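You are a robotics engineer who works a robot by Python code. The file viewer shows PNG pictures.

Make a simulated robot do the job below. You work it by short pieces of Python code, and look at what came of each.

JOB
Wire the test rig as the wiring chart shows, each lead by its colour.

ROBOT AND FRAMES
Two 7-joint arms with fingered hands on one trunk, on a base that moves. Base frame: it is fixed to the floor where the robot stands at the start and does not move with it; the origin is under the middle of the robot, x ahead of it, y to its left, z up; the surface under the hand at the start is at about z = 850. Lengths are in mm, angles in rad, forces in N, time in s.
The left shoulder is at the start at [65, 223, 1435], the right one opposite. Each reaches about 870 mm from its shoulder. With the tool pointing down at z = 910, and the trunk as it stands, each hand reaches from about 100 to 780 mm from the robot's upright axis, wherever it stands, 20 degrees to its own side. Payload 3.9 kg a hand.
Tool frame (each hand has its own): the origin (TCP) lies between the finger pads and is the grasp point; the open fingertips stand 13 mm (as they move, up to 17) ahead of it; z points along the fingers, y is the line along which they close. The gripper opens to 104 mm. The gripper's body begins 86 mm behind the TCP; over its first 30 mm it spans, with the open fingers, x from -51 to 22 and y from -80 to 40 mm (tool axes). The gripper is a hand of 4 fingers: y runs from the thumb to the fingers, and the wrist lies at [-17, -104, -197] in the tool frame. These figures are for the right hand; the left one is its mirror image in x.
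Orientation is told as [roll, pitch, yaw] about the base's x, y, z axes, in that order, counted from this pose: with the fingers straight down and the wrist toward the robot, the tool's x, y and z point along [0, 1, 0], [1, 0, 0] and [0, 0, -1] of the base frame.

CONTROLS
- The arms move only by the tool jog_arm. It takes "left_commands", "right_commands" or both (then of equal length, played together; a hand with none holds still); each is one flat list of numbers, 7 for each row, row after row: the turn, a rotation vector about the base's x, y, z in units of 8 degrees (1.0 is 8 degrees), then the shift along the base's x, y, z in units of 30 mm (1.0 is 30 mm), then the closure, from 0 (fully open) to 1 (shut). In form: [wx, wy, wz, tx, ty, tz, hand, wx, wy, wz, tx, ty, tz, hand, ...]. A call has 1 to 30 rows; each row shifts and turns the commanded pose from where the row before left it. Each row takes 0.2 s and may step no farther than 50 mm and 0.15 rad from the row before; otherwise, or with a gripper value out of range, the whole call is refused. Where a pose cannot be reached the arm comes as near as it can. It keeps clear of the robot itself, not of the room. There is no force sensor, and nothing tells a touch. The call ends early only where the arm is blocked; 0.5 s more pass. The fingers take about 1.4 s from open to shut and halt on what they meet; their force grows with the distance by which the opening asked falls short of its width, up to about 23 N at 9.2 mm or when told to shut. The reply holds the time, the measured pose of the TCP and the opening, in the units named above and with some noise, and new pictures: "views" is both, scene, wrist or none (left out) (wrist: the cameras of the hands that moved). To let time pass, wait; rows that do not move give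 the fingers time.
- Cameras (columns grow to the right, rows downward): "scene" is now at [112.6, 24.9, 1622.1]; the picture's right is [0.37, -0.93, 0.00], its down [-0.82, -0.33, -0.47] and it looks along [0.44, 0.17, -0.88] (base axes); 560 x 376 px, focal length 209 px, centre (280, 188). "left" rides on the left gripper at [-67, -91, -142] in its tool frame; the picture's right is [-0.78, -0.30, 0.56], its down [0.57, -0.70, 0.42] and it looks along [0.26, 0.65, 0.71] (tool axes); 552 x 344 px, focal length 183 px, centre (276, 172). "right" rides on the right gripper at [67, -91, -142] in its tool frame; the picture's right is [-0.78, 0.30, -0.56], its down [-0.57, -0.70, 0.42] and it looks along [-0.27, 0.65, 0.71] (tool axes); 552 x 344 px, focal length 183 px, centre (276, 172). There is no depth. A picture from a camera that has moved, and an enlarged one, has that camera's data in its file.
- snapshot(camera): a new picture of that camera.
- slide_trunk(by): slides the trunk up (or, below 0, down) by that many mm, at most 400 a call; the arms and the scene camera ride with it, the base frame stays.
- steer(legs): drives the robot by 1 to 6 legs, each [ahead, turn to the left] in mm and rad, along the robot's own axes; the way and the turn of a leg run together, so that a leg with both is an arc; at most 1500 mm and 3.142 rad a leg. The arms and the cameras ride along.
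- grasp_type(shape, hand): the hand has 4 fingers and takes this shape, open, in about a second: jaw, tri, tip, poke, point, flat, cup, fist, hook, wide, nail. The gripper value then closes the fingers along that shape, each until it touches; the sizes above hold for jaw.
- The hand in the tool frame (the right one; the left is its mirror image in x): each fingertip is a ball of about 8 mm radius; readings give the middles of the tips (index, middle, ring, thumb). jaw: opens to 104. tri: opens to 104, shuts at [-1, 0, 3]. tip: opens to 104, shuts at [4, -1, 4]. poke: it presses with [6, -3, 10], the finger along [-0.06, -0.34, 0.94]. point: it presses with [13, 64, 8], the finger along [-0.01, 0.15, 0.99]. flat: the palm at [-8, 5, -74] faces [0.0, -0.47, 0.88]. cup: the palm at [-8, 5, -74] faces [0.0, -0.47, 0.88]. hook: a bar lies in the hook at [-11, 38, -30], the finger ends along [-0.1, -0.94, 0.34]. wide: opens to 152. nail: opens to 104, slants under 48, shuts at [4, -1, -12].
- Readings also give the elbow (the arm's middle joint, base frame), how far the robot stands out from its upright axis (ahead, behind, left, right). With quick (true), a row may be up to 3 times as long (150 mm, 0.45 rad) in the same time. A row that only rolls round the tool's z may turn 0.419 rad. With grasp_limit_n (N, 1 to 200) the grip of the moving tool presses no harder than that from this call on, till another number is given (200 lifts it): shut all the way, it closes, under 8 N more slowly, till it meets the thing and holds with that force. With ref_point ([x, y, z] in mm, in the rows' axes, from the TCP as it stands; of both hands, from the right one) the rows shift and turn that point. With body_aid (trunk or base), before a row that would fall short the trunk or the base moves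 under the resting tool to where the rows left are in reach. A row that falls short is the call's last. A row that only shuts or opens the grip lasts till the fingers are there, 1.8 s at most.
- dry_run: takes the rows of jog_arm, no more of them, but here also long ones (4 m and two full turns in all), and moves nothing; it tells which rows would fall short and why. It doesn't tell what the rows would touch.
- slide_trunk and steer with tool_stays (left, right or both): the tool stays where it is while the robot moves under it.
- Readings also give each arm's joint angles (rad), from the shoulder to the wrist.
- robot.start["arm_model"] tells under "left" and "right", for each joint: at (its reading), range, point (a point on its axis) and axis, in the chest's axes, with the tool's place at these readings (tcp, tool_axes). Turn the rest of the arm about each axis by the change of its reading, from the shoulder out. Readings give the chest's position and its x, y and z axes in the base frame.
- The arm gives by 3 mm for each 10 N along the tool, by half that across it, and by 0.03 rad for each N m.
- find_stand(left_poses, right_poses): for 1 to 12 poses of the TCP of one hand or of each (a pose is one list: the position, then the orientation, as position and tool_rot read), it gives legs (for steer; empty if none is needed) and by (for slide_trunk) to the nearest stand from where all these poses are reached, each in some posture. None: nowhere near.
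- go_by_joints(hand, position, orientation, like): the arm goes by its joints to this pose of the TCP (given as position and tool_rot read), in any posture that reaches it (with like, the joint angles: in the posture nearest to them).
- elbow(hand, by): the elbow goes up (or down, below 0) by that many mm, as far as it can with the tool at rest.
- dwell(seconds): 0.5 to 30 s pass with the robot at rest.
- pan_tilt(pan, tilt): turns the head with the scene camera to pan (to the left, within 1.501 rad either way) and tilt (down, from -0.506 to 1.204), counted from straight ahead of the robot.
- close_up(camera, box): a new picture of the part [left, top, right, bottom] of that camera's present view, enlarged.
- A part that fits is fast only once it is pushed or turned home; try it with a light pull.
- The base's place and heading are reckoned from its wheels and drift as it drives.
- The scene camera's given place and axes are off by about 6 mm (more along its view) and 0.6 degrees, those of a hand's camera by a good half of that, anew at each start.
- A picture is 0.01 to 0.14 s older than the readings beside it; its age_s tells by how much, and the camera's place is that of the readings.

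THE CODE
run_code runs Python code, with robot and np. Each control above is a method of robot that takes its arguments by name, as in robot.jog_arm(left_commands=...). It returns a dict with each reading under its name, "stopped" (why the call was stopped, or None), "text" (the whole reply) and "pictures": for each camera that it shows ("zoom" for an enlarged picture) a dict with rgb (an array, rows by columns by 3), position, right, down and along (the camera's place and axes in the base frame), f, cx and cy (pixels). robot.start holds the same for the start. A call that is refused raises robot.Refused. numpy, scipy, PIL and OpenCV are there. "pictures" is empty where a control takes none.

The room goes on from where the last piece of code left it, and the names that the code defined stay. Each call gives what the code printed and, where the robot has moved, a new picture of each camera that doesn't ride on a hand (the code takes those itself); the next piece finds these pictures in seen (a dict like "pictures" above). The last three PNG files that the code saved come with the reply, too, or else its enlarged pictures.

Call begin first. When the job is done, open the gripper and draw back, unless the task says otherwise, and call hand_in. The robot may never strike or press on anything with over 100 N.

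Request:
begin()

```text
The code runs in /workdir/runs/start0.
time: 0.0
left_position: [406.1, 397.4, 1164.7]
left_tool_rot: [-0.001, 0.0, -0.001]
left_grip_width: 103.5
left_shape: jaw
left_fingertips: [[-11.6, 58.8, 3.2], [11.3, 60.4, 4.2], [34.7, 59.5, -0.9], [0.1, -60.2, 0.5]]
left_joint angles: [-0.264, 0.386, 0.367, 2.426, 0.578, -1.583, 0.012]
left_elbow: [20.6, 337.4, 1174.6]
right_position: [605.9, 18.2, 1188.9]
right_tool_rot: [-0.001, -0.001, -0.001]
right_grip_width: 103.8
right_shape: jaw
right_fingertips: [[12.3, 58.1, 2.6], [-11.1, 59.5, 3.6], [-34.4, 59.3, 0.0], [-0.2, -59.9, 1.2]]
right_joint angles: [0.855, 0.363, -0.562, 1.593, -2.787, 1.587, -2.374]
right_elbow: [320.5, -272.6, 1277.5]
trunk travel left (down, up): [-887.0, 53.0]
robot x, y, heading: [2.4, -0.1, -0.001]
stands out: [683.0, 235.0, 449.0, 348.0]
chest position: [-0.1, 1.3, 1433.8]
chest axes: [[1.0, 0.0, -0.0002], [0.0, 1.0, -0.0001], [0.0002, 0.0001, 1.0]]
head pan, tilt: [0.379, 1.082]
at 0 s; pictures: scene
```

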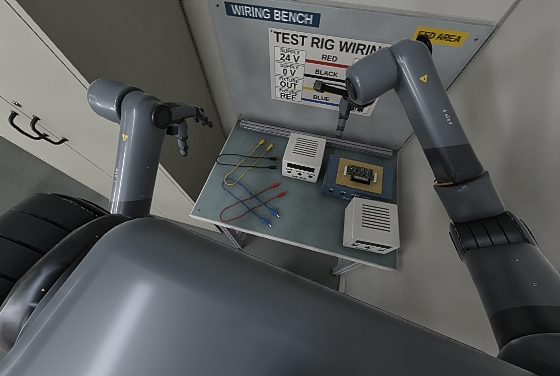

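```python
from PIL import Image
import os
def save(p,name):
    Image.fromarray(np.asarray(p['rgb']).astype(np.uint8)).save(name)
print(robot.start.keys())
print(robot.start['arm_model'])
r=robot.close_up(camera='scene',box=[180,110,420,275]); save(r['pictures']['zoom'],'a.png')
print({k:v for k,v in r['pictures']['zoom'].items() if k!='rgb'}, r['pictures']['zoom']['rgb'].shape)
r=robot.close_up(camera='scene',box=[250,15,400,125]); save(r['pictures']['zoom'],'b.png')
r=robot.snapshot(camera='right'); save(r['pictures']['right'],'c.png')
```

```text
dict_keys(['stopped', 'text', 'time', 'left_position', 'left_tool_rot', 'left_grip_width', 'left_shape', 'left_fingertips', 'left_joint angles', 'left_elbow', 'right_position', 'right_tool_rot', 'right_grip_width', 'right_shape', 'right_fingertips', 'right_joint angles', 'right_elbow', 'trunk travel left (down, up)', 'robot x, y, heading', 'stands out', 'chest position', 'chest axes', 'head pan, tilt', 'pictures', 'arm_model'])
{'left': {'at': [-0.26302, 0.38589, 0.36722, 2.42688, 0.57753, -1.58249, 0.01152], 'range': [[-1.15192, 2.96706], [-0.40143, 2.56563], [-2.56563, 2.56563], [0.03491, 2.51327], [-2.86234, 2.86234], [-2.00713, 2.00713], [-3.00197, 3.00197]], 'point': [[69.8, 153.4, 0.1], [64.4, 222.7, 0.8], [42.0, 254.5, -76.8], [16.7, 340.7, -260.6], [118.4, 355.7, -213.6], [302.4, 414.6, -71.5], [335.5, 414.6, -115.4]], 'axis': [[0.0, -0.9553, -0.2956], [0.9657, 0.0768, -0.2482], [0.2588, -0.3663, 0.8938], [0.3259, -0.8379, -0.4378], [-0.7914, 0.0115, -0.6111], [-0.0092, -0.9999, -0.0068], [-0.6018, 0.0001, 0.7986]], 'slides': [False, False, False, False, False, False, False], 'tcp': [406.8, 397.8, -268.0], 'tool_axes': [[0.0, 1.0, -0.0001], [1.0, 0.0, 0.0], [0.0, -0.0001, -1.0]]}, 'right': {'at': [0.85504, 0.36268, -0.5613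, 1.59296, -2.78799, 1.58738, -2.37278], 'range': [[-1.15192, 2.96706], [-0.40143, 2.56563], [-2.56563, 2.56563], [0.03491, 2.51327], [-2.86234, 2.86234], [-2.00713, 2.00713], [-3.00197, 3.00197]], 'point': [[69.8, -153.7, 0.1], [85.3, -221.1, 6.8], [150.6, -243.1, -45.9], [320.4, -273.8, -155.9], [404.7, -205.1, -125.0], [501.2, 0.3, -47.5], [534.3, 0.3, -91.4]], 'axis': [[0.0, -0.9554, 0.2954], [-0.6561, -0.2229, -0.721], [0.7532, -0.2534, -0.6071], [0.3092, -0.6782, 0.6667], [0.5638, 0.6952, 0.4458], [-0.5553, 0.7187, -0.4185], [0.602, 0.0, -0.7985]], 'slides': [False, False, False, False, False, False, False], 'tcp': [605.7, 17.1, -244.0], 'tool_axes': [[-0.0001, 1.0, 0.0], [1.0, 0.0001, 0.0002], [0.0002, 0.0, -1.0]]}}
{'position': array([ 112.6,   24.9, 1622.1]), 'right': array([ 0.3696, -0.9292,  0.    ]), 'down': array([-0.8207, -0.3264, -0.4689]), 'along': array([ 0.4357,  0.1733, -0.8832]), 'f': 476.4, 'cx': 234.4, 'cy': 177.7, 'age_s': 0.077} (376, 560, 3)
at 0 s; pictures: a.png, b.png, c.png
```

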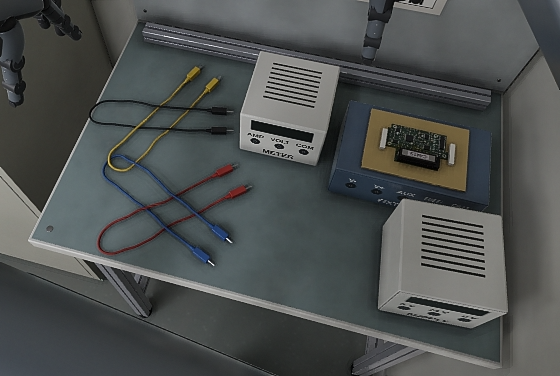

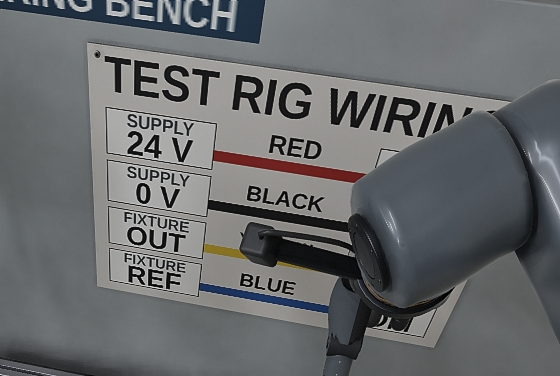

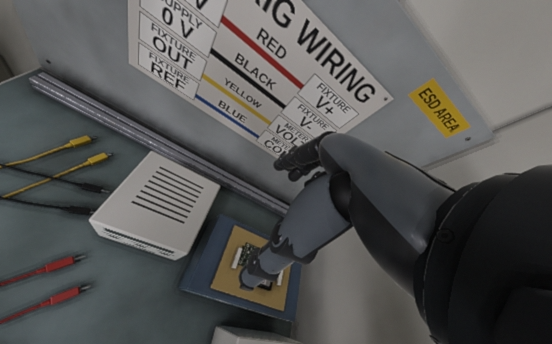

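```python
def zoom(cam,box,name=None):
    r=robot.close_up(camera=cam,box=box); p=r['pictures']['zoom']
    if name: save(p,name)
    return p
z1=zoom('right',[120,0,400,180],'a.png')
z2=zoom('scene',[275,150,405,260],'b.png')
z3=zoom('scene',[205,130,305,235],'c.png')
```

```text
at 0 s; pictures: a.png, b.png, c.png
```

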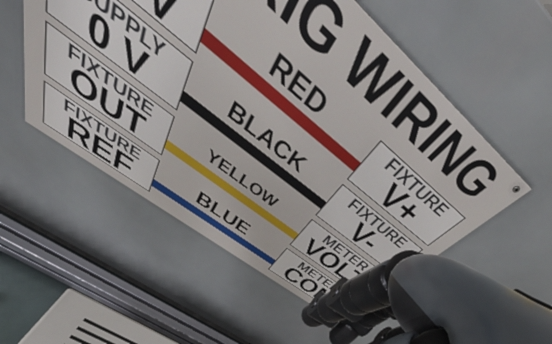

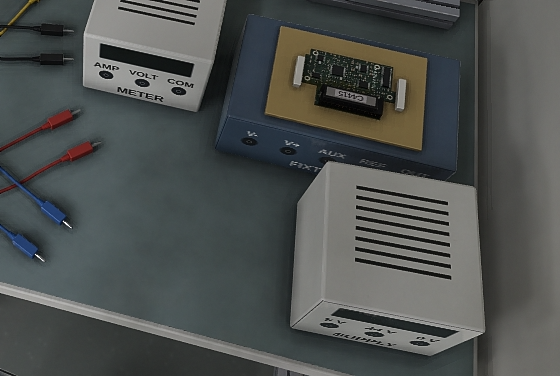

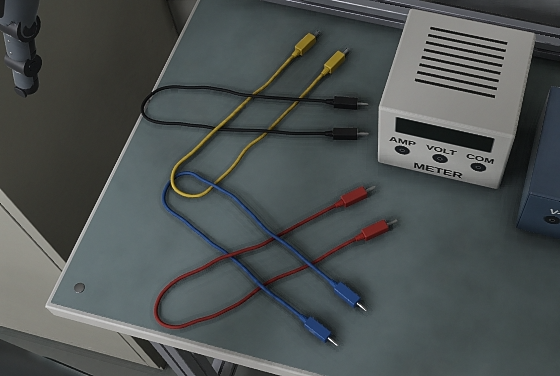

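```python
def ray(p,u,v):
    d=np.array(p['along'])+np.array(p['right'])*(u-p['cx'])/p['f']+np.array(p['down'])*(v-p['cy'])/p['f']
    return np.array(p['position'],float),d/np.linalg.norm(d)
def onz(p,u,v,z=850):
    o,d=ray(p,u,v); return o+d*(z-o[2])/d[2]
def proj(p,X):
    d=np.array(X,float)-np.array(p['position']); zz=d@p['along']
    return np.array([p['cx']+p['f']*(d@p['right'])/zz, p['cy']+p['f']*(d@p['down'])/zz])
def tri(*obs):
    A=np.zeros((3,3));b=np.zeros(3);R=[]
    for p,u,v in obs:
        o,d=ray(p,u,v);M=np.eye(3)-np.outer(d,d);A+=M;b+=M@o;R.append((M,o))
    X=np.linalg.solve(A,b)
    return X,[round(float(np.linalg.norm(M@(X-o))),1) for M,o in R]
np.set_printoptions(precision=1,suppress=True)
for n,(u,v) in dict(meterBL=(378,161),meterBR=(499,187),y1=(305,43),y2=(334,62),k1=(345,103),k2=(345,134),r1=(353,196),r2=(375,230),b1=(347,294),b2=(317,328),tblFL=(47,305),yloop=(180,190),kloop=(142,105),rloop=(160,320),bloop=(170,180)).items(): print(n,onz(z3,u,v))
for n,(u,v) in dict(fixBL=(214,150),supBFL=(291,326),supBFR=(431,356),tf=(0,285),tf2=(360,371),tr=(478,100),tr2=(477,360)).items(): print(n,onz(z2,u,v))
z4=zoom('scene',[340,220,405,260],'a.png')
z5=zoom('scene',[318,172,392,215],'b.png')
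r=robot.snapshot(camera='left'); save(r['pictures']['left'],'c.png')
```

```text
meterBL [556.6 190.5 850. ]
meterBR [576.  44. 850.]
y1 [691.1 346.8 850. ]
y2 [676.  298.8 850. ]
k1 [621.  260.4 850. ]
k2 [577.9 242.4 850. ]
r1 [500.8 200.2 850. ]
r2 [468.9 159.8 850. ]
b1 [384.4 159.7 850. ]
b2 [336.4 174.7 850. ]
tblFL [251.5 459.3 850. ]
yloop [432.7 393.4 850. ]
kloop [523.7 496.8 850. ]
rloop [282.  336.1 850. ]
bloop [440.4 411.  850. ]
fixBL [530.   10.5 850. ]
supBFL [ 358.5 -125.6  850. ]
supBFR [ 382.2 -269.3  850. ]
tf [284.1 181.6 850. ]
tf2 [ 339.7 -203.1  850. ]
tr [ 719.3 -276.6  850. ]
tr2 [ 395.9 -314.5  850. ]
at 0 s; pictures: a.png, b.png, c.png
```

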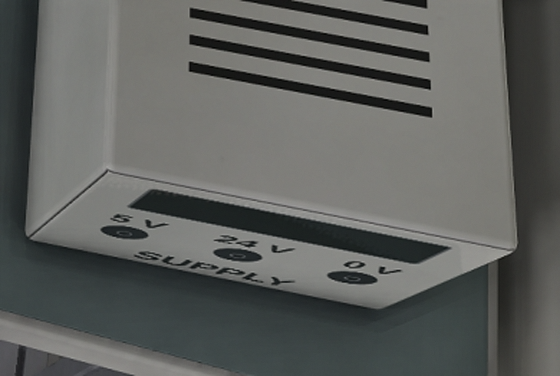

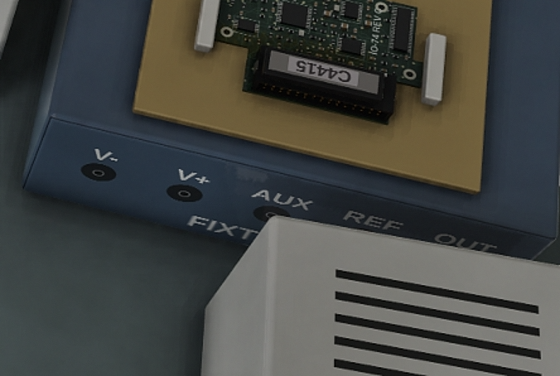

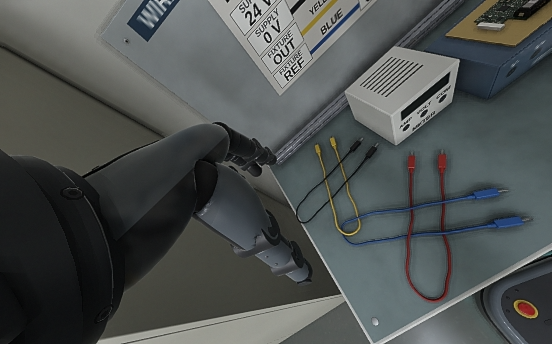

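```python
S0=robot.start['pictures']['scene']
r=robot.pan_tilt(pan=-0.7,tilt=0.8); pa=r['pictures']['scene']; save(pa,'a.png')
r=robot.pan_tilt(pan=0.9,tilt=0.8); pb=r['pictures']['scene']; save(pb,'b.png')
r=robot.pan_tilt(pan=0.0,tilt=1.0); pc=r['pictures']['scene']; 
print(r['text'])
```

```text
time: 5.4
left_position: [406.1, 397.4, 1164.7]
left_tool_rot: [-0.001, 0.0, -0.001]
left_grip_width: 103.5
left_shape: jaw
left_fingertips: [[-11.6, 58.8, 3.2], [11.3, 60.4, 4.2], [34.7, 59.5, -0.9], [0.1, -60.2, 0.5]]
left_joint angles: [-0.264, 0.386, 0.367, 2.426, 0.578, -1.583, 0.012]
left_elbow: [20.6, 337.4, 1174.6]
right_position: [605.9, 18.2, 1188.9]
right_tool_rot: [-0.001, -0.001, -0.001]
right_grip_width: 103.8
right_shape: jaw
right_fingertips: [[12.3, 58.1, 2.6], [-11.1, 59.5, 3.6], [-34.4, 59.3, 0.0], [-0.2, -59.9, 1.2]]
right_joint angles: [0.855, 0.363, -0.562, 1.593, -2.787, 1.588, -2.374]
right_elbow: [320.5, -272.6, 1277.5]
trunk travel left (down, up): [-887.0, 53.0]
robot x, y, heading: [2.4, -0.1, -0.001]
stands out: [683.0, 235.0, 449.0, 348.0]
chest position: [-0.1, 1.3, 1433.8]
chest axes: [[1.0, 0.0, -0.0002], [0.0, 1.0, -0.0001], [0.0002, 0.0001, 1.0]]
head pan, tilt: [0.0, 1.002]
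at 5 s; pictures: scene, a.png, b.png
```

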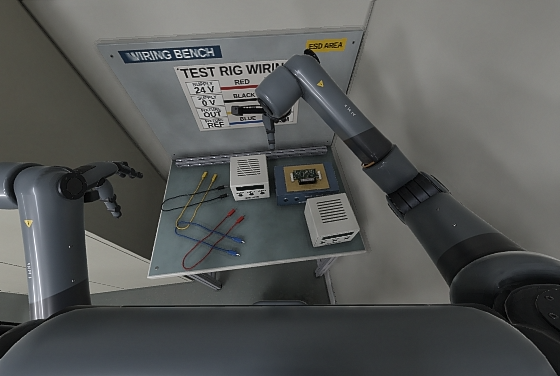

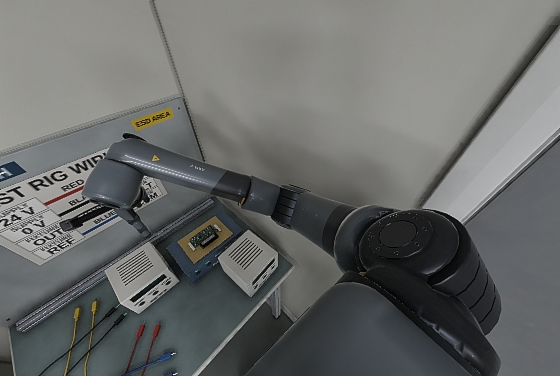

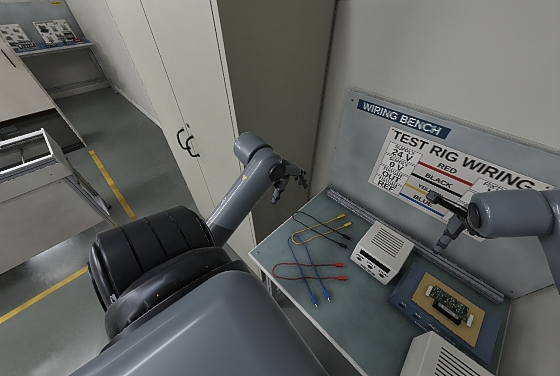

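```python
print('wall floor',onz(pc,330,275,0),onz(pc,336,303,0),onz(pa,283,310,0),onz(pa,294,322,0))
print('cab floor',onz(pb,185,177,0),onz(pb,250,265,0))
print('table',onz(pc,148,277),onz(pc,367,249),onz(pc,333,148),onz(pc,173,157))
print(pc['position'],pa['position'],pb['position'])
pl=robot.snapshot(camera='left')['pictures']['left']
print('corner FL',tri((z3,47,305),(pl,373,343)))
print('screw',tri((z3,79,288),(pl,375,322)))
print('meter BL',tri((z3,378,161),(pl,395,145)))
z=zoom('scene',[270,150,380,260],'a.png')
```

```text
wall floor [ 411.  -364.9    0. ] [ 231.6 -382.8    0. ] [ 411.7 -331.4    0. ] [ 309.1 -341.4    0. ]
cab floor [ 343.4 2134.9    0. ] [365.4 787.7   0. ]
table [254.  458.3 850. ] [ 351.4 -323.6  850. ] [ 860.  -266.5  850. ] [800.4 522.3 850. ]
[ 123.     0.2 1627.8] [ 115.1  -54.3 1643.7] [ 102.9   66.5 1643.7]
corner FL (array([257.5, 466.2, 831.3]), [4.3, 4.3])
screw (array([284.8, 440.3, 841.6]), [2.2, 2.2])
meter BL (array([557.7, 188.8, 859.5]), [5.6, 5.6])
at 5 s; pictures: a.png
```

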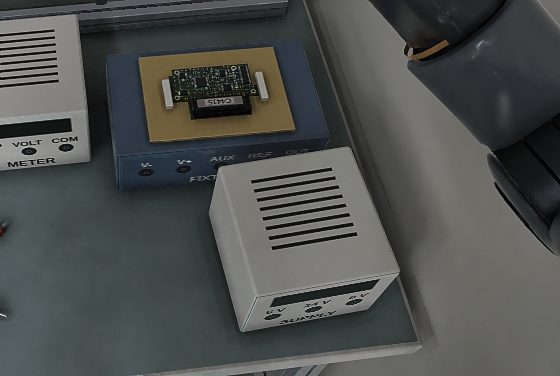

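```python
from scipy.spatial.transform import Rotation as Rot
import cv2
R0=np.array([[0,1,0],[1,0,0],[0,0,-1.]]).T
def Rof(rpy): return Rot.from_euler('xyz',rpy).as_matrix()@R0
def rpyof(R): return Rot.from_matrix(R@R0.T).as_euler('xyz')
def Rz(d): return Rot.from_euler('z',d,degrees=True).as_matrix()
def Ry(d): return Rot.from_euler('y',d,degrees=True).as_matrix()
def Rx(d): return Rot.from_euler('x',d,degrees=True).as_matrix()
ST={'last':r,'grip':{'left':0.0,'right':0.0}}
def upd(r):
    if 'left_position' in r: ST['last']=r
    if r.get('stopped'): print('STOPPED:',r['stopped'])
    return r
def pose(h):
    r=ST['last']; return np.array(r[h+'_position'],float),Rof(r[h+'_tool_rot'])
def mkrows(p0,Ra,p1,Rb,g,step=35,astep=0.12):
    rv=Rot.from_matrix(Rb@Ra.T).as_rotvec(); d=np.array(p1,float)-p0
    n=max(1,int(np.ceil(max(np.linalg.norm(d)/step,np.linalg.norm(rv)/astep))))
    return [list(rv/n/np.radians(8))+list(d/n/30)+[g] for i in range(n)]
def flat(rows): return [float(x) for row in rows for x in row]
def jog(h,rows,**kw):
    for i in range(0,len(rows),30):
        r=upd(robot.jog_arm(**{h+'_commands':flat(rows[i:i+30])},**kw))
        if r['stopped']: break
    return r
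def stat(h):
    r=ST['last']; print(h,'t',r['time'],'pos',r[h+'_position'],'rpy',np.degrees(r[h+'_tool_rot']),'w',r[h+'_grip_width'],'elbow',r[h+'_elbow'],'q',r[h+'_joint angles'],'out',r['stands out'],'chest z',r['chest position'][2])
def move(h,p=None,R=None,g=None,step=35,astep=0.12,dry=False,quiet=False,**kw):
    p0,Ra=pose(h)
    if p is None: p=p0
    if R is None: R=Ra
    if g is None: g=ST['grip'][h]
    rows=mkrows(p0,Ra,p,R,g,step,astep)
    if dry:
        rr=robot.dry_run(**{h+'_commands':flat(rows[:30])}); print(rr['text']); return rr
    ST['grip'][h]=g
    r=jog(h,rows,**kw)
    if not quiet: stat(h)
    return r
def snap(c,name=None):
    p=robot.snapshot(camera=c)['pictures'][c]
    if name: save(p,name)
    return p
AM=robot.start['arm_model']
def fk(h,q,chest=None):
    m=AM[h]; Rc=np.eye(3); t=np.zeros(3); pts=[];axs=[]
    for i in range(7):
        a=np.array(m['axis'][i]);a=a/np.linalg.norm(a);p=np.array(m['point'][i])
        pts.append(Rc@p+t);axs.append(Rc@a)
        Ri=Rot.from_rotvec(a*(q[i]-m['at'][i])).as_matrix()
        t=Rc@(p-Ri@p)+t; Rc=Rc@Ri
    P=Rc@np.array(m['tcp'])+t; R=Rc@np.array(m['tool_axes']).T
    if chest is None: chest=(np.array(ST['last']['chest position']),np.array(ST['last']['chest axes']).T)
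    c,C=chest
    return C@P+c,C@R,np.array(pts)@C.T+c,np.array(axs)@C.T
for h in('left','right'):
    P,R,pts,_=fk(h,r[h+'_joint angles']); print(P,pts)
move('left',[400,180,1130],Rz(-60)@R0,dry=True)
```

```text
[ 406.2  399.1 1165. ] [[  69.7  154.7 1433.9]
 [  64.3  224.  1434.6]
 [  41.8  255.8 1357. ]
 [  16.3  342.  1173.2]
 [ 118.   357.  1220. ]
 [ 302.3  416.1 1361.7]
 [ 335.3  416.  1317.7]]
[ 605.2   18.3 1189.4] [[  69.7 -152.4 1433.9]
 [  85.2 -219.8 1440.6]
 [ 150.5 -241.8 1387.9]
 [ 320.3 -272.6 1277.9]
 [ 404.5 -203.8 1308.7]
 [ 501.     1.6 1386. ]
 [ 534.     1.6 1342.1]]
every row is in reach
left fingertips at the last pose, as now bent (base frame): [[420.0, 123.0, 1128.0], [440.0, 134.0, 1127.0], [461.0, 146.0, 1131.0], [371.0, 232.0, 1130.0]]
at 5 s; pictures: scene
```

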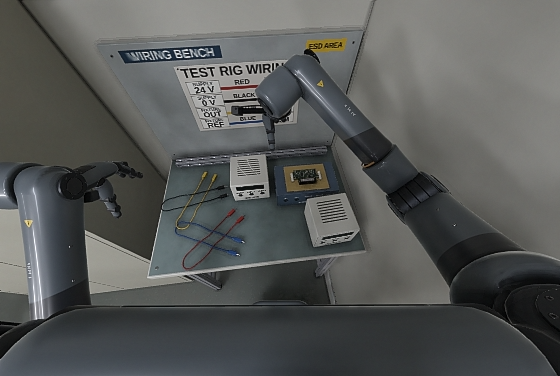

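```python
move('left',[400,200,1110],Rz(-50)@R0)
L1=snap('left','a.png')
L1a=zoom('left',[250,0,552,190],'b.png')
```

```text
left t 7.3 pos [399.7, 199.4, 1111.5] rpy [  0.1   0.2 -49.8] w 103.5 elbow [28.3, 344.2, 1175.0] q [-0.237, 0.45, -0.098, 2.452, 0.761, -1.511, -0.396] out [684.0, 235.0, 415.0, 349.0] chest z 1433.3
at 7 s; pictures: scene, a.png, b.png
```

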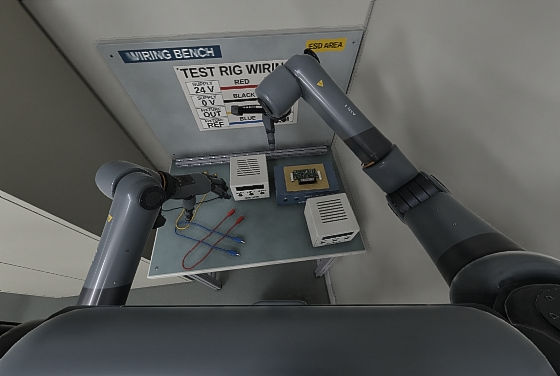

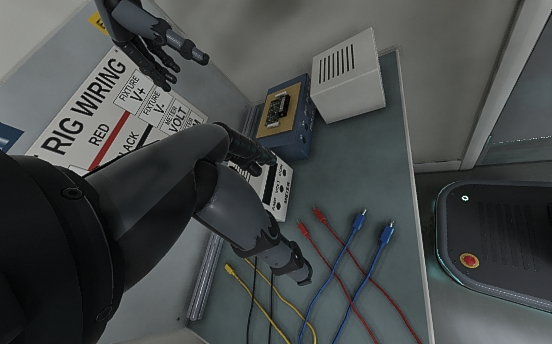

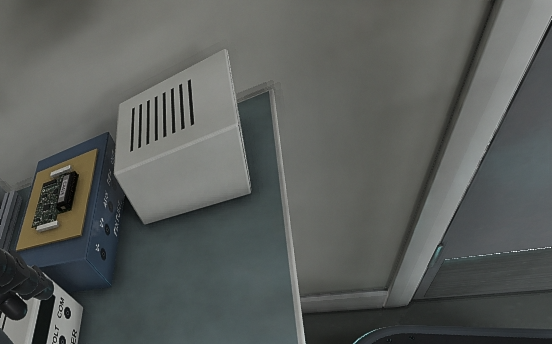

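```python
for n,a,b in [('supTFL',(240,124),(324,299)),('supTFR',(227,50),(484,333)),('supTBL',(114,173),(328,161)),('supTBR',(119,104),(477,186)),('supBFL',(250,193),(291,326)),('supBBL',(145,224),(298,203)),('fixBFL',(110,286),(214,150)),('fixTFL',(85,259),(226,116)),('V-',(103,254),(249,141)),('V+',(108,229),(288,150))]:
    print(n,tri((L1a,*a),(z2,*b)))
L1b=zoom('left',[280,60,350,165],'a.png')
L1c=zoom('left',[280,190,420,300],'b.png')
```

```text
supTFL (array([ 355.2, -124. ,  972.8]), [0.7, 0.7])
supTFR (array([ 379.6, -264.5,  971.4]), [1.8, 1.8])
supTBL (array([494.1, -96.4, 977.1]), [2.2, 2.2])
supTBR (array([ 521.2, -238.9,  975.3]), [1.2, 1.2])
supBFL (array([ 356.3, -123.4,  864.6]), [2.4, 2.4])
supBBL (array([493.2, -96.8, 867.9]), [2.0, 2.0])
fixBFL (array([522.9,  11.4, 871.7]), [4.1, 4.1])
fixTFL (array([523.8,  12.4, 948.4]), [2.5, 2.5])
V- (array([526.7, -21.5, 907.6]), [2.2, 2.2])
V+ (array([530.3, -65. , 908.1]), [1.1, 1.1])
at 7 s; pictures: a.png, b.png
```

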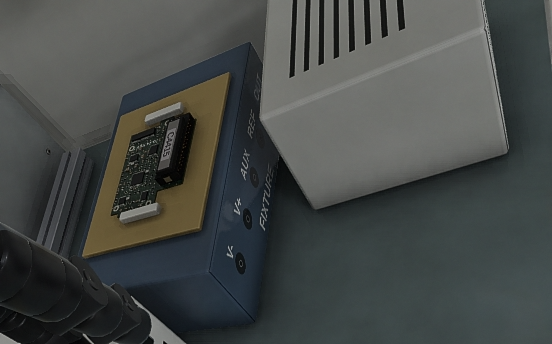

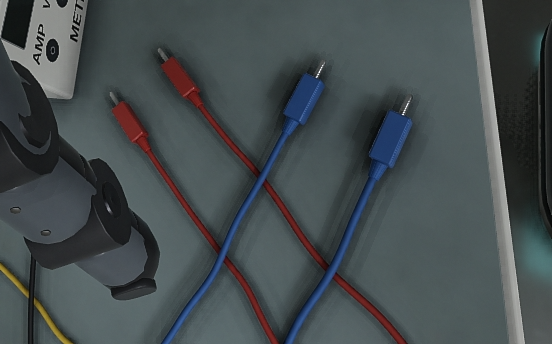

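```python
p,R=pose('right')
Rn=Ry(25)@R0
cam=p+R@np.array([67,-91,-142.])
pn=np.array([515,40,1320])-Rn@np.array([67,-91,-142.])
print(cam,pn)
move('right',pn,Rn,dry=True)
```

```text
[ 515.3   85.1 1330.4] [ 537.5  -27.  1152.8]
every row is in reach
right fingertips at the last pose, as now bent (base frame): [[589.0, -16.0, 1127.0], [590.0, -39.0, 1125.0], [591.0, -63.0, 1129.0], [482.0, -28.0, 1179.0]]
at 7 s; pictures: scene
```

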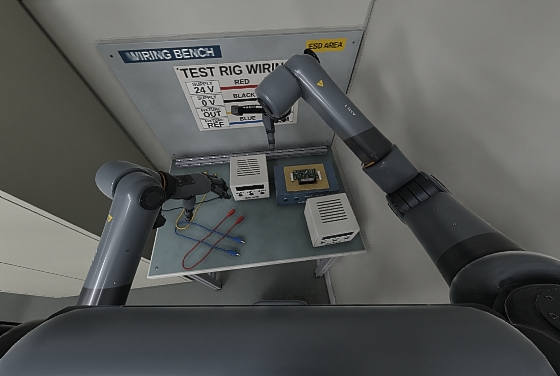

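```python
print('wall floor',onz(L1a,303,309,0),onz(L1a,385,307,0), 'table corner',onz(L1a,273,88,860))
r=upd(robot.elbow(hand='right',by=-50)); stat('right')
```

```text
wall floor [ 318.1 -363.1    0. ] [ 123.5 -372.1    0. ] table corner [ 343.1 -320.2  860. ]
right t 7.8 pos [606.1, 18.3, 1188.6] rpy [-0.1  0.1 -0.1] w 103.8 elbow [316.8, -269.2, 1266.9] q [0.827, 0.33, -0.525, 1.597, -2.829, 1.597, -2.407] out [684.0, 235.0, 414.0, 341.0] chest z 1435.7
at 8 s; pictures: scene
```

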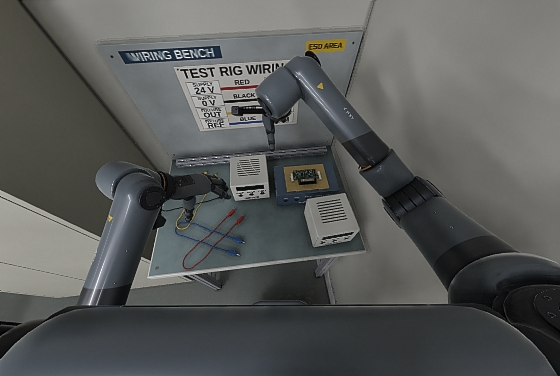

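```python
p,R=pose('right')
W=p+R@np.array([-17,-104,-197.])
for a in (10,20,30):
    Rn=Ry(a)@R0
    pn=W+np.array([a*0.5,0,0])-Rn@np.array([-17,-104,-197.])
    r=move('right',pn,Rn)
    if r['stands out'][3]>346: break
R1=snap('right','a.png'); print(R1['position'])
```

```text
right t 8.7 pos [576.5, 17.0, 1173.7] rpy [-0.1 10.1  0. ] w 103.6 elbow [324.4, -274.9, 1282.7] q [0.883, 0.375, -0.588, 1.541, -2.639, 1.672, -2.356] out [659.0, 235.0, 415.0, 350.0] chest z 1434.1
[ 511.1   84.5 1329.8]
at 9 s; pictures: scene, a.png
```

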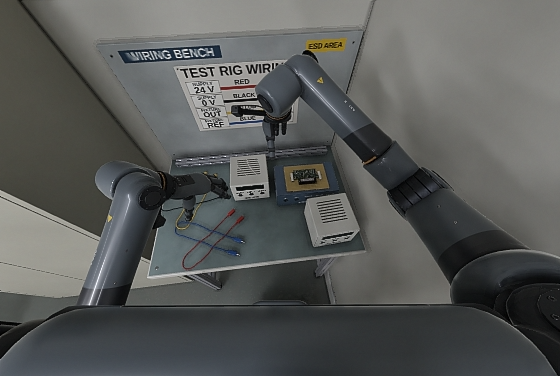

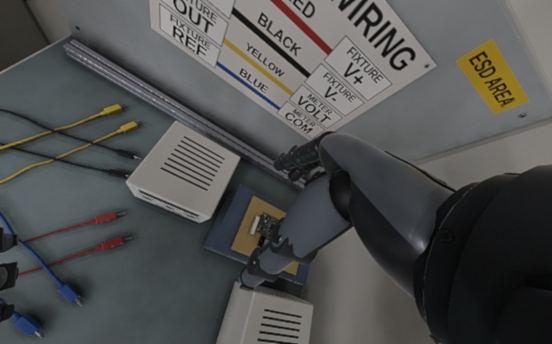

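```python
R1a=zoom('right',[190,220,350,344],'a.png')
R1b=zoom('right',[0,90,160,250],'b.png')
zl=zoom('left',[230,250,370,344],'c.png')
```

```text
at 9 s; pictures: a.png, b.png, c.png
```

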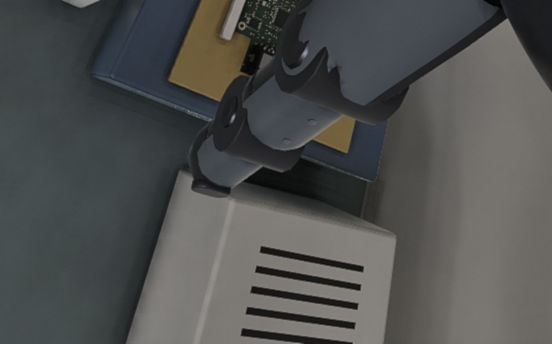

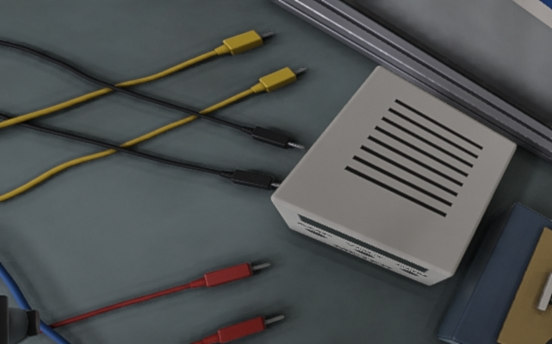

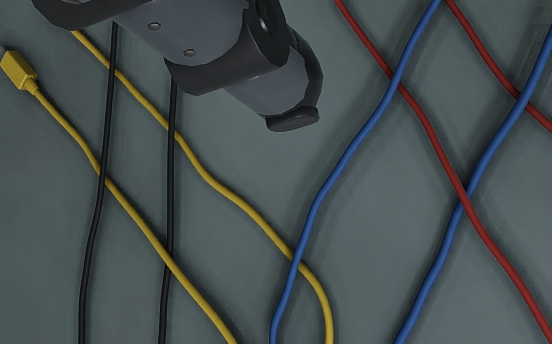

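```python
zb=zoom('left',[335,198,410,258],'a.png')
zs=zoom('scene',[205,200,275,265],'b.png')
print({k:v for k,v in zb.items() if k!='rgb'})
```

```text
{'position': array([ 290.2,  225. , 1254.1]), 'right': array([-0.8, -0.3, -0.6]), 'down': array([-0. ,  0.9, -0.4]), 'along': array([ 0.6, -0.3, -0.7]), 'f': 1047.0, 'cx': -277.3, 'cy': -149.1, 'age_s': 0.098}
at 9 s; pictures: a.png, b.png
```

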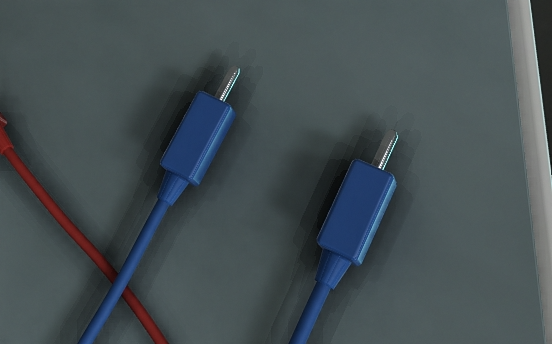

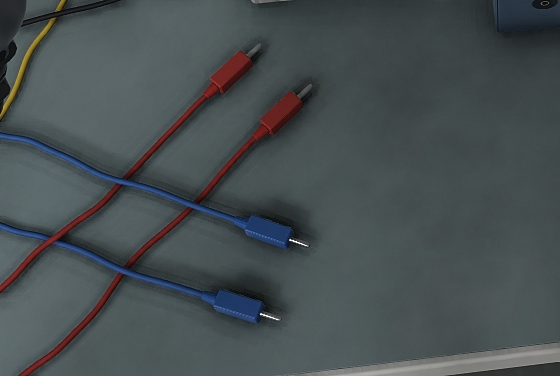

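```python
a=tri((zb,236,70),(zs,309,246)); b=tri((zb,394,130),(zs,281,320)); print(a,b)
c=tri((zb,163,202),(zs,235,220)); d=tri((zb,323,286),(zs,202,295)); print(c,d)
print(np.linalg.norm(a[0]-c[0]),np.linalg.norm(b[0]-d[0]))
z=a[0][2]+7
C=[onz(zb,*uv,z) for uv in [(354,158),(389,172),(353,259),(316,241)]]
print(C,[np.linalg.norm(C[i]-C[(i+1)%4]) for i in range(4)])
print('pin',np.linalg.norm(onz(zb,394,130,z-7)-onz(zb,377,175,z-7)))
```

```text
(array([372.4, 129.1, 867.2]), [2.2, 2.2]) (array([325.7, 141.7, 868. ]), [2.4, 2.4])
(array([388.9, 178. , 869.7]), [2.4, 2.4]) (array([340.9, 192.5, 868.4]), [2.3, 2.3])
51.673438974303245 53.07472854546326
[array([337.1, 152.6, 874.2]), array([327.8, 155. , 874.2]), array([335.2, 182.4, 874.2]), array([345.2, 179.6, 874.2])] [np.float64(9.617169496333892), np.float64(28.425404847849837), np.float64(10.359514592319163), np.float64(28.17593498191232)]
pin 15.150677534184444
at 9 s; pictures: none, as the robot has not moved
```

```python
def grip(h,g,**kw):
    ST['grip'][h]=g
    r=upd(robot.jog_arm(**{h+'_commands':[0,0,0,0,0,0,float(g)]},**kw))
    print('grip',g,'w',r[h+'_grip_width'],r[h+'_fingertips']); return r
def shape(h,s):
    r=upd(robot.grasp_type(shape=s,hand=h)); ST['grip'][h]=0.0
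    print(s,'w',r[h+'_grip_width'],r[h+'_fingertips']); return r
move('left',[400,230,1110],Rz(20)@R0)
ims=[]
for s in ('tri','tip','nail'):
    shape('left',s)
    for g in (0.5,0.7,0.8,0.88): grip('left',g)
    a=zoom('left',[170,90,400,260]); 
    pr=snap('right'); u,v=proj(pr,pose('left')[0]+np.array([0,0,50])); print(u,v)
    b=zoom('scene',[130,150,260,240])
    ims.append(np.hstack([a['rgb'],b['rgb'][:344]]))
    grip('left',0)
Image.fromarray(np.vstack(ims)).save('a.png')
```

```text
left t 11.2 pos [400.6, 230.4, 1109.3] rpy [-0.1 -0.2 19.7] w 103.5 elbow [-10.6, 272.8, 1158.8] q [-0.356, 0.22, -0.4, 2.44, -0.33, -1.522, 0.641] out [659.0, 235.0, 335.0, 350.0] chest z 1433.9
tri w 103.7 [[-11.6, 58.8, 3.2], [11.3, 60.4, 4.2], [30.6, -7.8, -48.9], [0.1, -60.2, 0.5]]
grip 0.5 w 51.9 [[-10.5, 32.7, 4.1], [11.1, 33.8, 3.1], [29.3, -7.3, -54.2], [0.1, -34.9, 2.8]]
grip 0.7 w 28.9 [[-9.7, 22.9, 4.1], [10.7, 22.5, 3.3], [29.3, -7.3, -54.2], [-0.1, -22.3, 3.3]]
grip 0.8 w 19.3 [[-7.4, 16.9, 4.7], [10.9, 18.3, 4.2], [29.3, -7.3, -54.2], [0.2, -19.0, 3.0]]
grip 0.88 w 13.7 [[-7.7, 14.1, 4.4], [11.2, 14.0, 2.5], [29.3, -7.3, -54.2], [0.0, -14.7, 3.6]]
-728.0996420146638 386.14104672399407
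grip 0 w 96.0 [[-12.0, 55.0, 3.7], [10.6, 59.6, 4.4], [29.3, -7.3, -54.2], [0.0, -59.9, 1.0]]
tip w 101.9 [[-12.0, 55.0, 3.7], [11.1, -2.4, -44.0], [29.3, -7.3, -54.2], [0.0, -59.9, 1.0]]
grip 0.5 w 50.1 [[-10.4, 31.5, 4.5], [11.2, -3.9, -46.0], [29.3, -7.3, -54.2], [0.4, -35.3, 3.0]]
grip 0.7 w 29.3 [[-8.4, 21.6, 4.9], [11.2, -3.9, -46.0], [29.3, -7.3, -54.2], [-0.5, -25.7, 3.0]]
grip 0.8 w 19.7 [[-7.7, 16.6, 3.5], [11.2, -3.9, -46.0], [29.3, -7.3, -54.2], [-1.0, -19.2, 3.1]]
grip 0.88 w 13.0 [[-8.3, 12.0, 3.4], [11.2, -3.9, -46.0], [30.2, -6.5, -54.9], [0.7, -14.1, 2.1]]
-728.0996420146638 386.14104672399407
grip 0 w 104.1 [[-12.3, 58.3, 1.9], [11.2, -3.9, -46.0], [30.5, -7.1, -53.6], [-0.5, -60.3, 1.3]]
nail w 104.1 [[-12.3, 58.3, 1.9], [11.2, -3.9, -46.0], [30.5, -7.1, -53.6], [-0.5, -60.3, 1.3]]
grip 0.5 w 51.8 [[-10.3, 32.2, -8.9], [11.2, -3.9, -46.0], [30.5, -7.1, -53.6], [-1.2, -33.7, -10.8]]
grip 0.7 w 30.9 [[-8.7, 22.2, -10.7], [11.0, -2.5, -46.6], [30.5, -7.1, -53.6], [-1.0, -23.9, -12.6]]
grip 0.8 w 21.9 [[-9.1, 16.3, -12.5], [11.0, -2.5, -46.6], [30.5, -7.1, -53.6], [-1.2, -18.6, -12.9]]
grip 0.88 w 11.2 [[-8.4, 11.6, -11.2], [10.6, -3.8, -46.3], [30.2, -7.4, -55.4], [0.0, -14.0, -12.8]]
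-728.0996420146638 386.0699028540847
grip 0 w 103.1 [[-12.9, 58.1, 3.4], [10.6, -3.8, -46.3], [29.4, -7.9, -53.9], [0.3, -59.7, 0.3]]
at 39 s; pictures: scene, a.png
```

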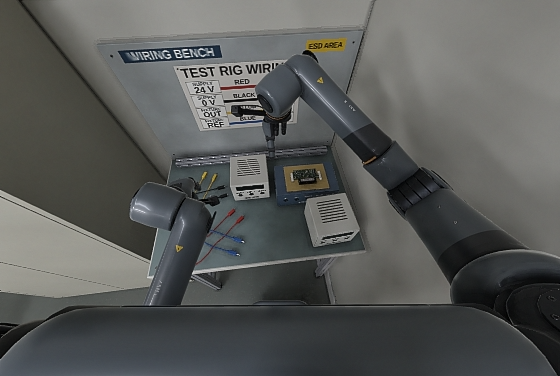

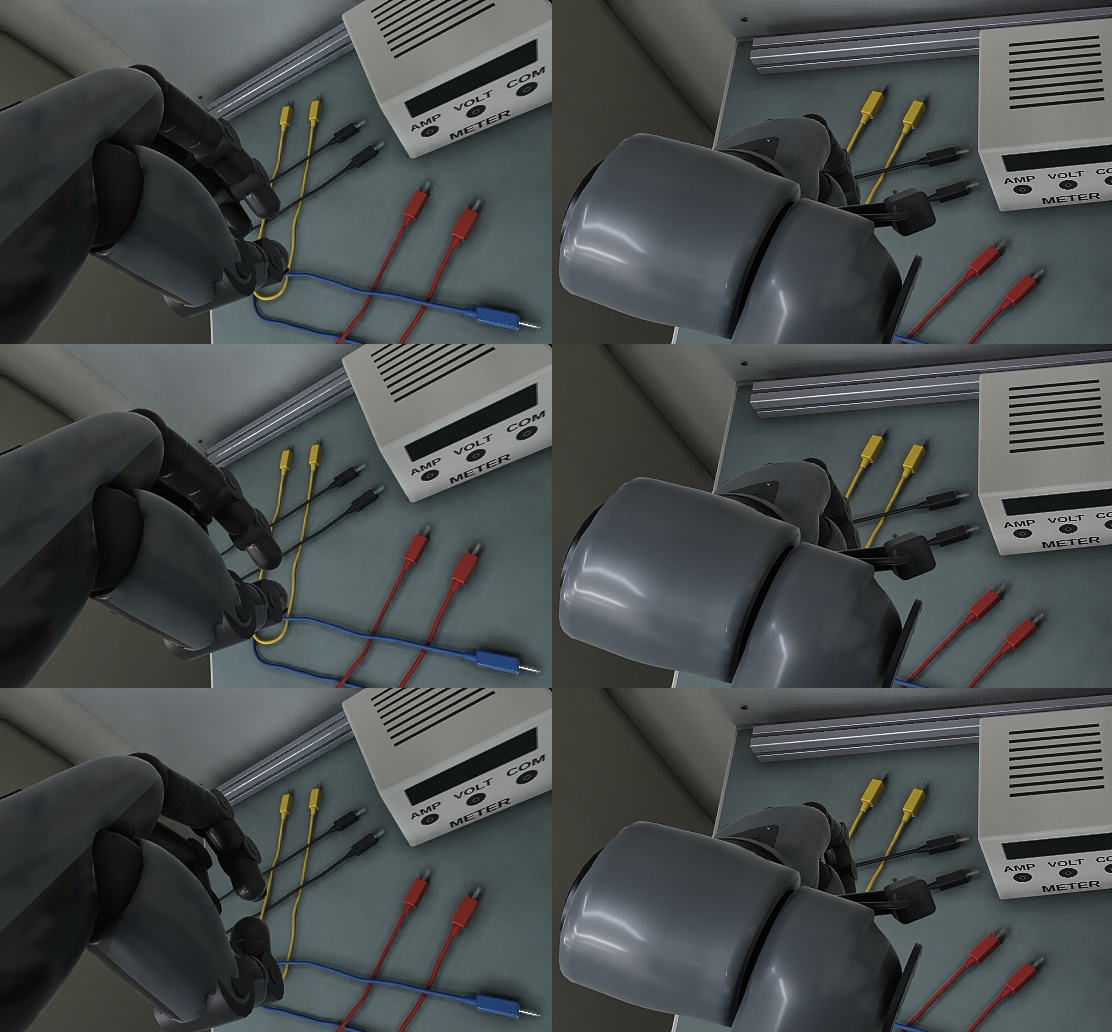

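```python
shape('left','tri')
r=upd(robot.pan_tilt(pan=-1.5,tilt=0.5)); pa=r['pictures']['scene']; save(pa,'a.png')
r=upd(robot.pan_tilt(pan=1.5,tilt=0.5)); pb=r['pictures']['scene']; save(pb,'b.png')
move('left',[330,230,1130],Ry(45)@Rz(0)@R0)
pl=snap('left','c.png')
r=upd(robot.pan_tilt(pan=0,tilt=1.0))
```

```text
tri w 101.1 [[-12.9, 58.1, 3.4], [11.0, 52.9, 4.7], [29.4, -7.9, -53.9], [0.3, -59.7, 0.3]]
left t 46.7 pos [331.0, 230.5, 1130.6] rpy [ 0.7 44.9  0.5] w 103.2 elbow [119.2, 443.2, 1250.1] q [0.079, 0.902, -0.314, 2.396, 1.066, -2.011, 0.916] out [659.0, 235.0, 521.0, 351.0] chest z 1434.5
at 49 s; pictures: scene, a.png, b.png, c.png
```

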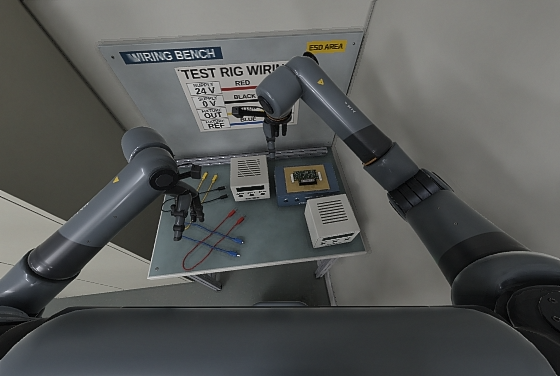

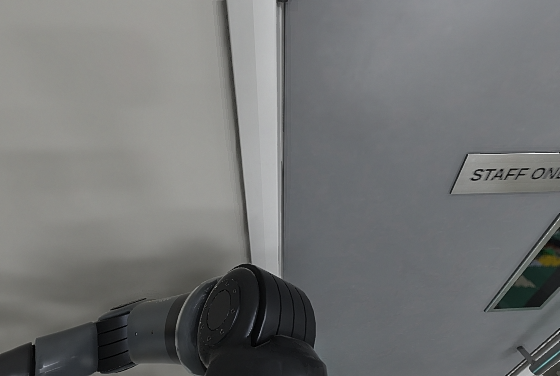

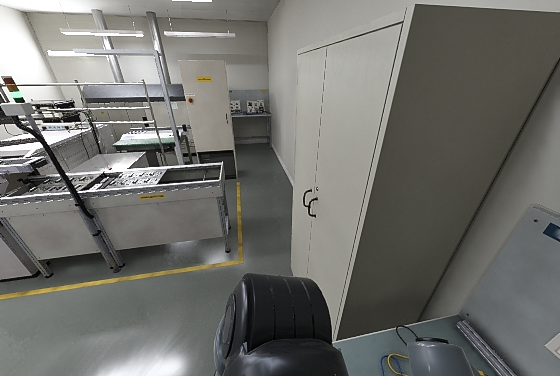

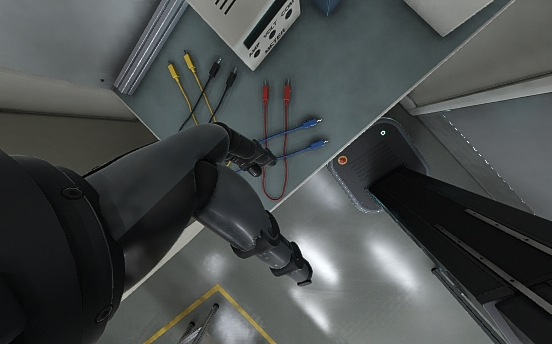

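```python
from scipy.optimize import least_squares
def chest_of(x,y,hd,z): return (np.array([x,y,z],float),Rz(hd))
def ik(h,P,R,q0,chest=None,w=0.02):
    rg=np.array(AM[h]['range']); lo=rg[:,0]+0.03; hi=rg[:,1]-0.03
    q0=np.clip(q0,lo+1e-3,hi-1e-3)
    def f(q):
        p,r,_,_=fk(h,q,chest)
        return np.r_[(p-P)/10,Rot.from_matrix(r@R.T).as_rotvec()*20,w*(q-q0)]
    s=least_squares(f,q0,bounds=(lo,hi)); p,r,pts,_=fk(h,s.x,chest)
    return s.x,np.linalg.norm(p-P),np.degrees(np.linalg.norm(Rot.from_matrix(r@R.T).as_rotvec())),pts
def Rins(d,roll=0,pitch=0):
    # left hand, index side (-x tool) toward direction d (deg); roll>0 brings the wrist up/left; pitch>0 leans hand back from the face
    return Rz(d)@Rx(-roll)@Ry(-pitch)@Rz(90)@R0
print(Rins(0,30,10)@np.array([17,-104,-197.]))
T={'y1':([691,347,870],-25,0),'k1':([621,260,870],-68,0),'r2':([469,160,870],-35,0),'b2':([336,175,870],-105,0),
   'VOLT':([545,115,900],7,20),'V-':([505,-21,908],5,20),'OUT':([540,-195,908],5,30),'0V':([300,-240,900],11,30),'24V':([290,-195,900],11,30)}
np.set_printoptions(precision=2,suppress=True)
for b in [(0,0,0,1400),(-30,60,-25,1400),(-40,30,-20,1350)]:
    print(b); ch=chest_of(*b)
    for n,(P,d,ro) in T.items():
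        q,e,ea,pts=ik('left',np.array(P),Rins(d,ro),np.array([0.5,0.5,-0.4,1.6,0,-1.3,1.5]),ch)
        print(' ',n,q,round(e,1),round(ea,1),'elbow(chest)',(ch[1].T@(pts[3]-ch[0])).round(),'wrist',pts[5].round())
for q in ([-0.1,0.05,0,0.5,0,0,0],[-0.2,0.08,0,0.6,0,-0.3,0]):
    P,R,pts,_=fk('right',q); print(P,np.degrees(rpyof(R)),pts[3],pts[5])
o,d=ray(pa,540,350); print(o+d*(-420-o[1])/d[1])
```

```text
[-51.    5.5 217.5]
(0, 0, 0, 1400)
  y1 [ 1.07  0.28 -2.27  0.36  1.53 -0.8   1.92] 0.7 0.1 elbow(chest) [ 332.  238. -146.] wrist [ 631.  260. 1067.]
  k1 [ 0.36  0.5  -0.71  1.23  0.02 -0.91  1.21] 0.0 0.0 elbow(chest) [ 199.  336. -237.] wrist [ 518.  236. 1067.]
  r2 [ 0.1   0.31 -0.83  1.54 -0.34 -1.54  1.84] 0.0 0.0 elbow(chest) [ 122.  289. -279.] wrist [ 395.   84. 1067.]
  b2 [-0.2   0.98 -0.99  2.01 -0.37 -0.7   1.23] 0.0 0.0 elbow(chest) [  33.  449. -179.] wrist [ 240.  218. 1067.]
  VOLT [ 0.39 -0.   -0.45  1.22 -0.06 -1.73  2.21] 0.0 0.0 elbow(chest) [ 206.  200. -258.] wrist [ 532.   82. 1120.]
  V- [ 0.42 -0.22 -0.6   1.11 -0.13 -1.77  2.39] 0.0 0.0 elbow(chest) [ 200.  134. -247.] wrist [ 491.  -53. 1128.]
  OUT [ 1.25 -0.37 -1.74  0.41  1.52 -1.17  2.76] 8.1 2.2 elbow(chest) [ 285.   46. -113.] wrist [ 512. -177. 1133.]
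  0V [ 0.16 -0.37 -1.18  1.19  0.   -1.66  2.97] 9.2 3.8 elbow(chest) [ 118.   91. -255.] wrist [ 283. -214. 1122.]
  24V [-0.04 -0.37 -1.12  1.28 -0.23 -1.72  2.88] 0.0 0.0 elbow(chest) [  74.   93. -260.] wrist [ 272. -190. 1122.]
(-30, 60, -25, 1400)
  y1 [ 0.35  0.6  -0.33  0.87  0.05 -1.21  1.76] 0.0 0.0 elbow(chest) [ 200.  370. -217.] wrist [ 632.  259. 1067.]
  k1 [-0.02  0.72 -0.41  1.46  0.   -0.98  1.39] 0.0 0.0 elbow(chest) [  92.  404. -226.] wrist [ 518.  236. 1067.]
  r2 [-0.12  0.4  -0.56  1.69 -0.32 -1.62  1.97] 0.0 0.0 elbow(chest) [  56.  321. -273.] wrist [ 395.   84. 1067.]
  b2 [-0.54  1.   -0.77  2.05 -0.59 -0.79  1.6 ] 0.0 0.0 elbow(chest) [ -44.  447. -150.] wrist [ 240.  218. 1067.]
  VOLT [ 0.18  0.13 -0.14  1.46 -0.07 -1.81  2.27] 0.0 0.0 elbow(chest) [ 153.  253. -278.] wrist [ 532.   82. 1120.]
  V- [ 0.3  -0.05 -0.31  1.33 -0.13 -1.85  2.46] 0.0 0.0 elbow(chest) [ 181.  193. -268.] wrist [ 491.  -53. 1128.]
  OUT [ 0.85 -0.18 -0.38  0.59  0.19 -1.47  2.67] 0.0 0.0 elbow(chest) [ 292.  128. -175.] wrist [ 523. -189. 1130.]
  0V [ 0.19 -0.37 -0.72  1.21 -0.14 -1.68  2.97] 8.0 4.3 elbow(chest) [ 136.   97. -254.] wrist [ 290. -218. 1123.]
  24V [ 0.02 -0.37 -0.73  1.34 -0.28 -1.72  2.97] 0.0 0.0 elbow(chest) [  97.   99. -262.] wrist [ 272. -190. 1122.]
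(-40, 30, -20, 1350)
  y1 [ 0.44  0.61 -0.34  0.92  0.07 -1.28  1.66] 0.0 0.0 elbow(chest) [ 223.  370. -203.] wrist [ 632.  259. 1067.]
  k1 [ 0.06  0.76 -0.4   1.54  0.11 -1.05  1.26] 0.0 0.0 elbow(chest) [ 113.  412. -216.] wrist [ 518.  236. 1067.]
  r2 [-0.08  0.43 -0.54  1.81 -0.29 -1.7   1.85] 0.0 0.0 elbow(chest) [  70.  330. -270.] wrist [ 395.   84. 1067.]
  b2 [-0.58  1.1  -0.66  2.21 -0.42 -0.78  1.43] 0.0 0.0 elbow(chest) [ -41.  464. -123.] wrist [ 240.  218. 1067.]
  VOLT [ 0.25  0.13 -0.14  1.51 -0.07 -1.91  2.19] 0.0 0.0 elbow(chest) [ 175.  252. -271.] wrist [ 532.   82. 1120.]
  V- [ 0.41  0.21 -0.57  1.5   0.26 -1.98  2.64] 0.0 0.0 elbow(chest) [ 216.  257. -252.] wrist [ 491.  -53. 1128.]
  OUT [ 0.82 -0.2  -0.35  0.77  0.13 -1.63  2.61] 0.0 0.0 elbow(chest) [ 286.  124. -180.] wrist [ 523. -189. 1130.]
  0V [ 0.18 -0.37 -0.8   1.35 -0.14 -1.84  2.97] 3.3 1.7 elbow(chest) [ 133.   96. -254.] wrist [ 284. -228. 1122.]
  24V [-0.01 -0.37 -0.79  1.5  -0.3  -1.87  2.88] 0.0 0.0 elbow(chest) [  87.   98. -262.] wrist [ 272. -190. 1122.]
[ 229.46 -314.56  606.53] [-3.02 13.82 -2.13] [  70.09 -238.09 1144.34] [ 174.91 -318.95  822.9 ]
[ 132.68 -341.13  605.25] [-5.6  30.68 -5.36] [  39.52 -246.28 1146.43] [ 143.64 -339.66  828.17]
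[-599.21 -420.   1039.42]
at 49 s; pictures: none, as the robot has not moved
```

```python
move('left',[400,330,1160],R0)
r=upd(robot.steer(legs=[[-300,0]])); print(r['robot x, y, heading'])
r=upd(robot.steer(legs=[[0,np.radians(35)]])); print(r['robot x, y, heading'])
stat('left');stat('right')
```

```text
left t 50.6 pos [399.4, 330.3, 1159.6] rpy [ 0.06 -0.11  0.11] w 103.2 elbow [52.7, 219.8, 1143.0] q [-0.161, -0.042, 0.216, 2.513, 0.157, -1.724, -0.19] out [659.0, 235.0, 387.0, 351.0] chest z 1433.3
[-302.4, -2.3, -0.007]
[-299.2, -0.3, 0.607]
left t 56.0 pos [-162.4, 499.8, 1159.1] rpy [ 0.    0.11 34.95] w 103.2 elbow [-386.3, 208.6, 1141.4] q [-0.159, -0.038, 0.215, 2.512, 0.157, -1.726, -0.188] out [660.0, 235.0, 387.0, 351.0] chest z 1433.5
right t 56.0 pos [161.5, 342.0, 1174.3] rpy [-0.06 10.14 34.84] w 103.6 elbow [123.3, -39.5, 1287.2] q [0.883, 0.375, -0.588, 1.539, -2.637, 1.67, -2.358] out [660.0, 235.0, 387.0, 351.0] chest z 1433.5
at 56 s; pictures: scene
```

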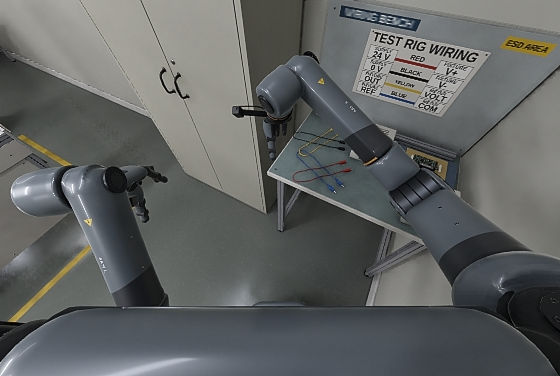

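```python
ps=seen['scene']
print('cab corner',onz(ps,266,213,0),'wall',onz(ps,366,300,0),onz(ps,390,230,0))
c=np.array(ST['last']['chest position']);C=np.array(ST['last']['chest axes']).T
P=c+C@np.array([430,-150,-230.]); R=C@Rz(-20)@R0
q,e,ea,pts=ik('right',P,R,np.array([0,0.3,0,2.2,0,-1.5,0]));print(q,e,ea,pts[3])
try:
    r=upd(robot.go_by_joints(hand='right',position=P.tolist(),orientation=rpyof(R).tolist(),like=q.tolist())); stat('right')
except robot.Refused as ex: print(ex)
```

```text
cab corner [381.15 622.89   0.  ] wall [ 245.92 -339.91    0.  ] [ 839.54 -303.79    0.  ]
[ 0.02 -0.05 -0.53  2.37 -0.55 -1.91  0.56] 0.0001892151041321626 6.825939879165405e-05 [-108.66 -102.28 1145.96]
right t 59.1 pos [134.9, 120.0, 1203.1] rpy [ 0.34 -0.17 14.55] w 103.6 elbow [104.9, -128.4, 1662.0] q [2.384, 1.031, -2.372, 2.325, -1.944, 0.953, -1.037] out [501.0, 235.0, 387.0, 413.0] chest z 1433.8
at 59 s; pictures: scene
```

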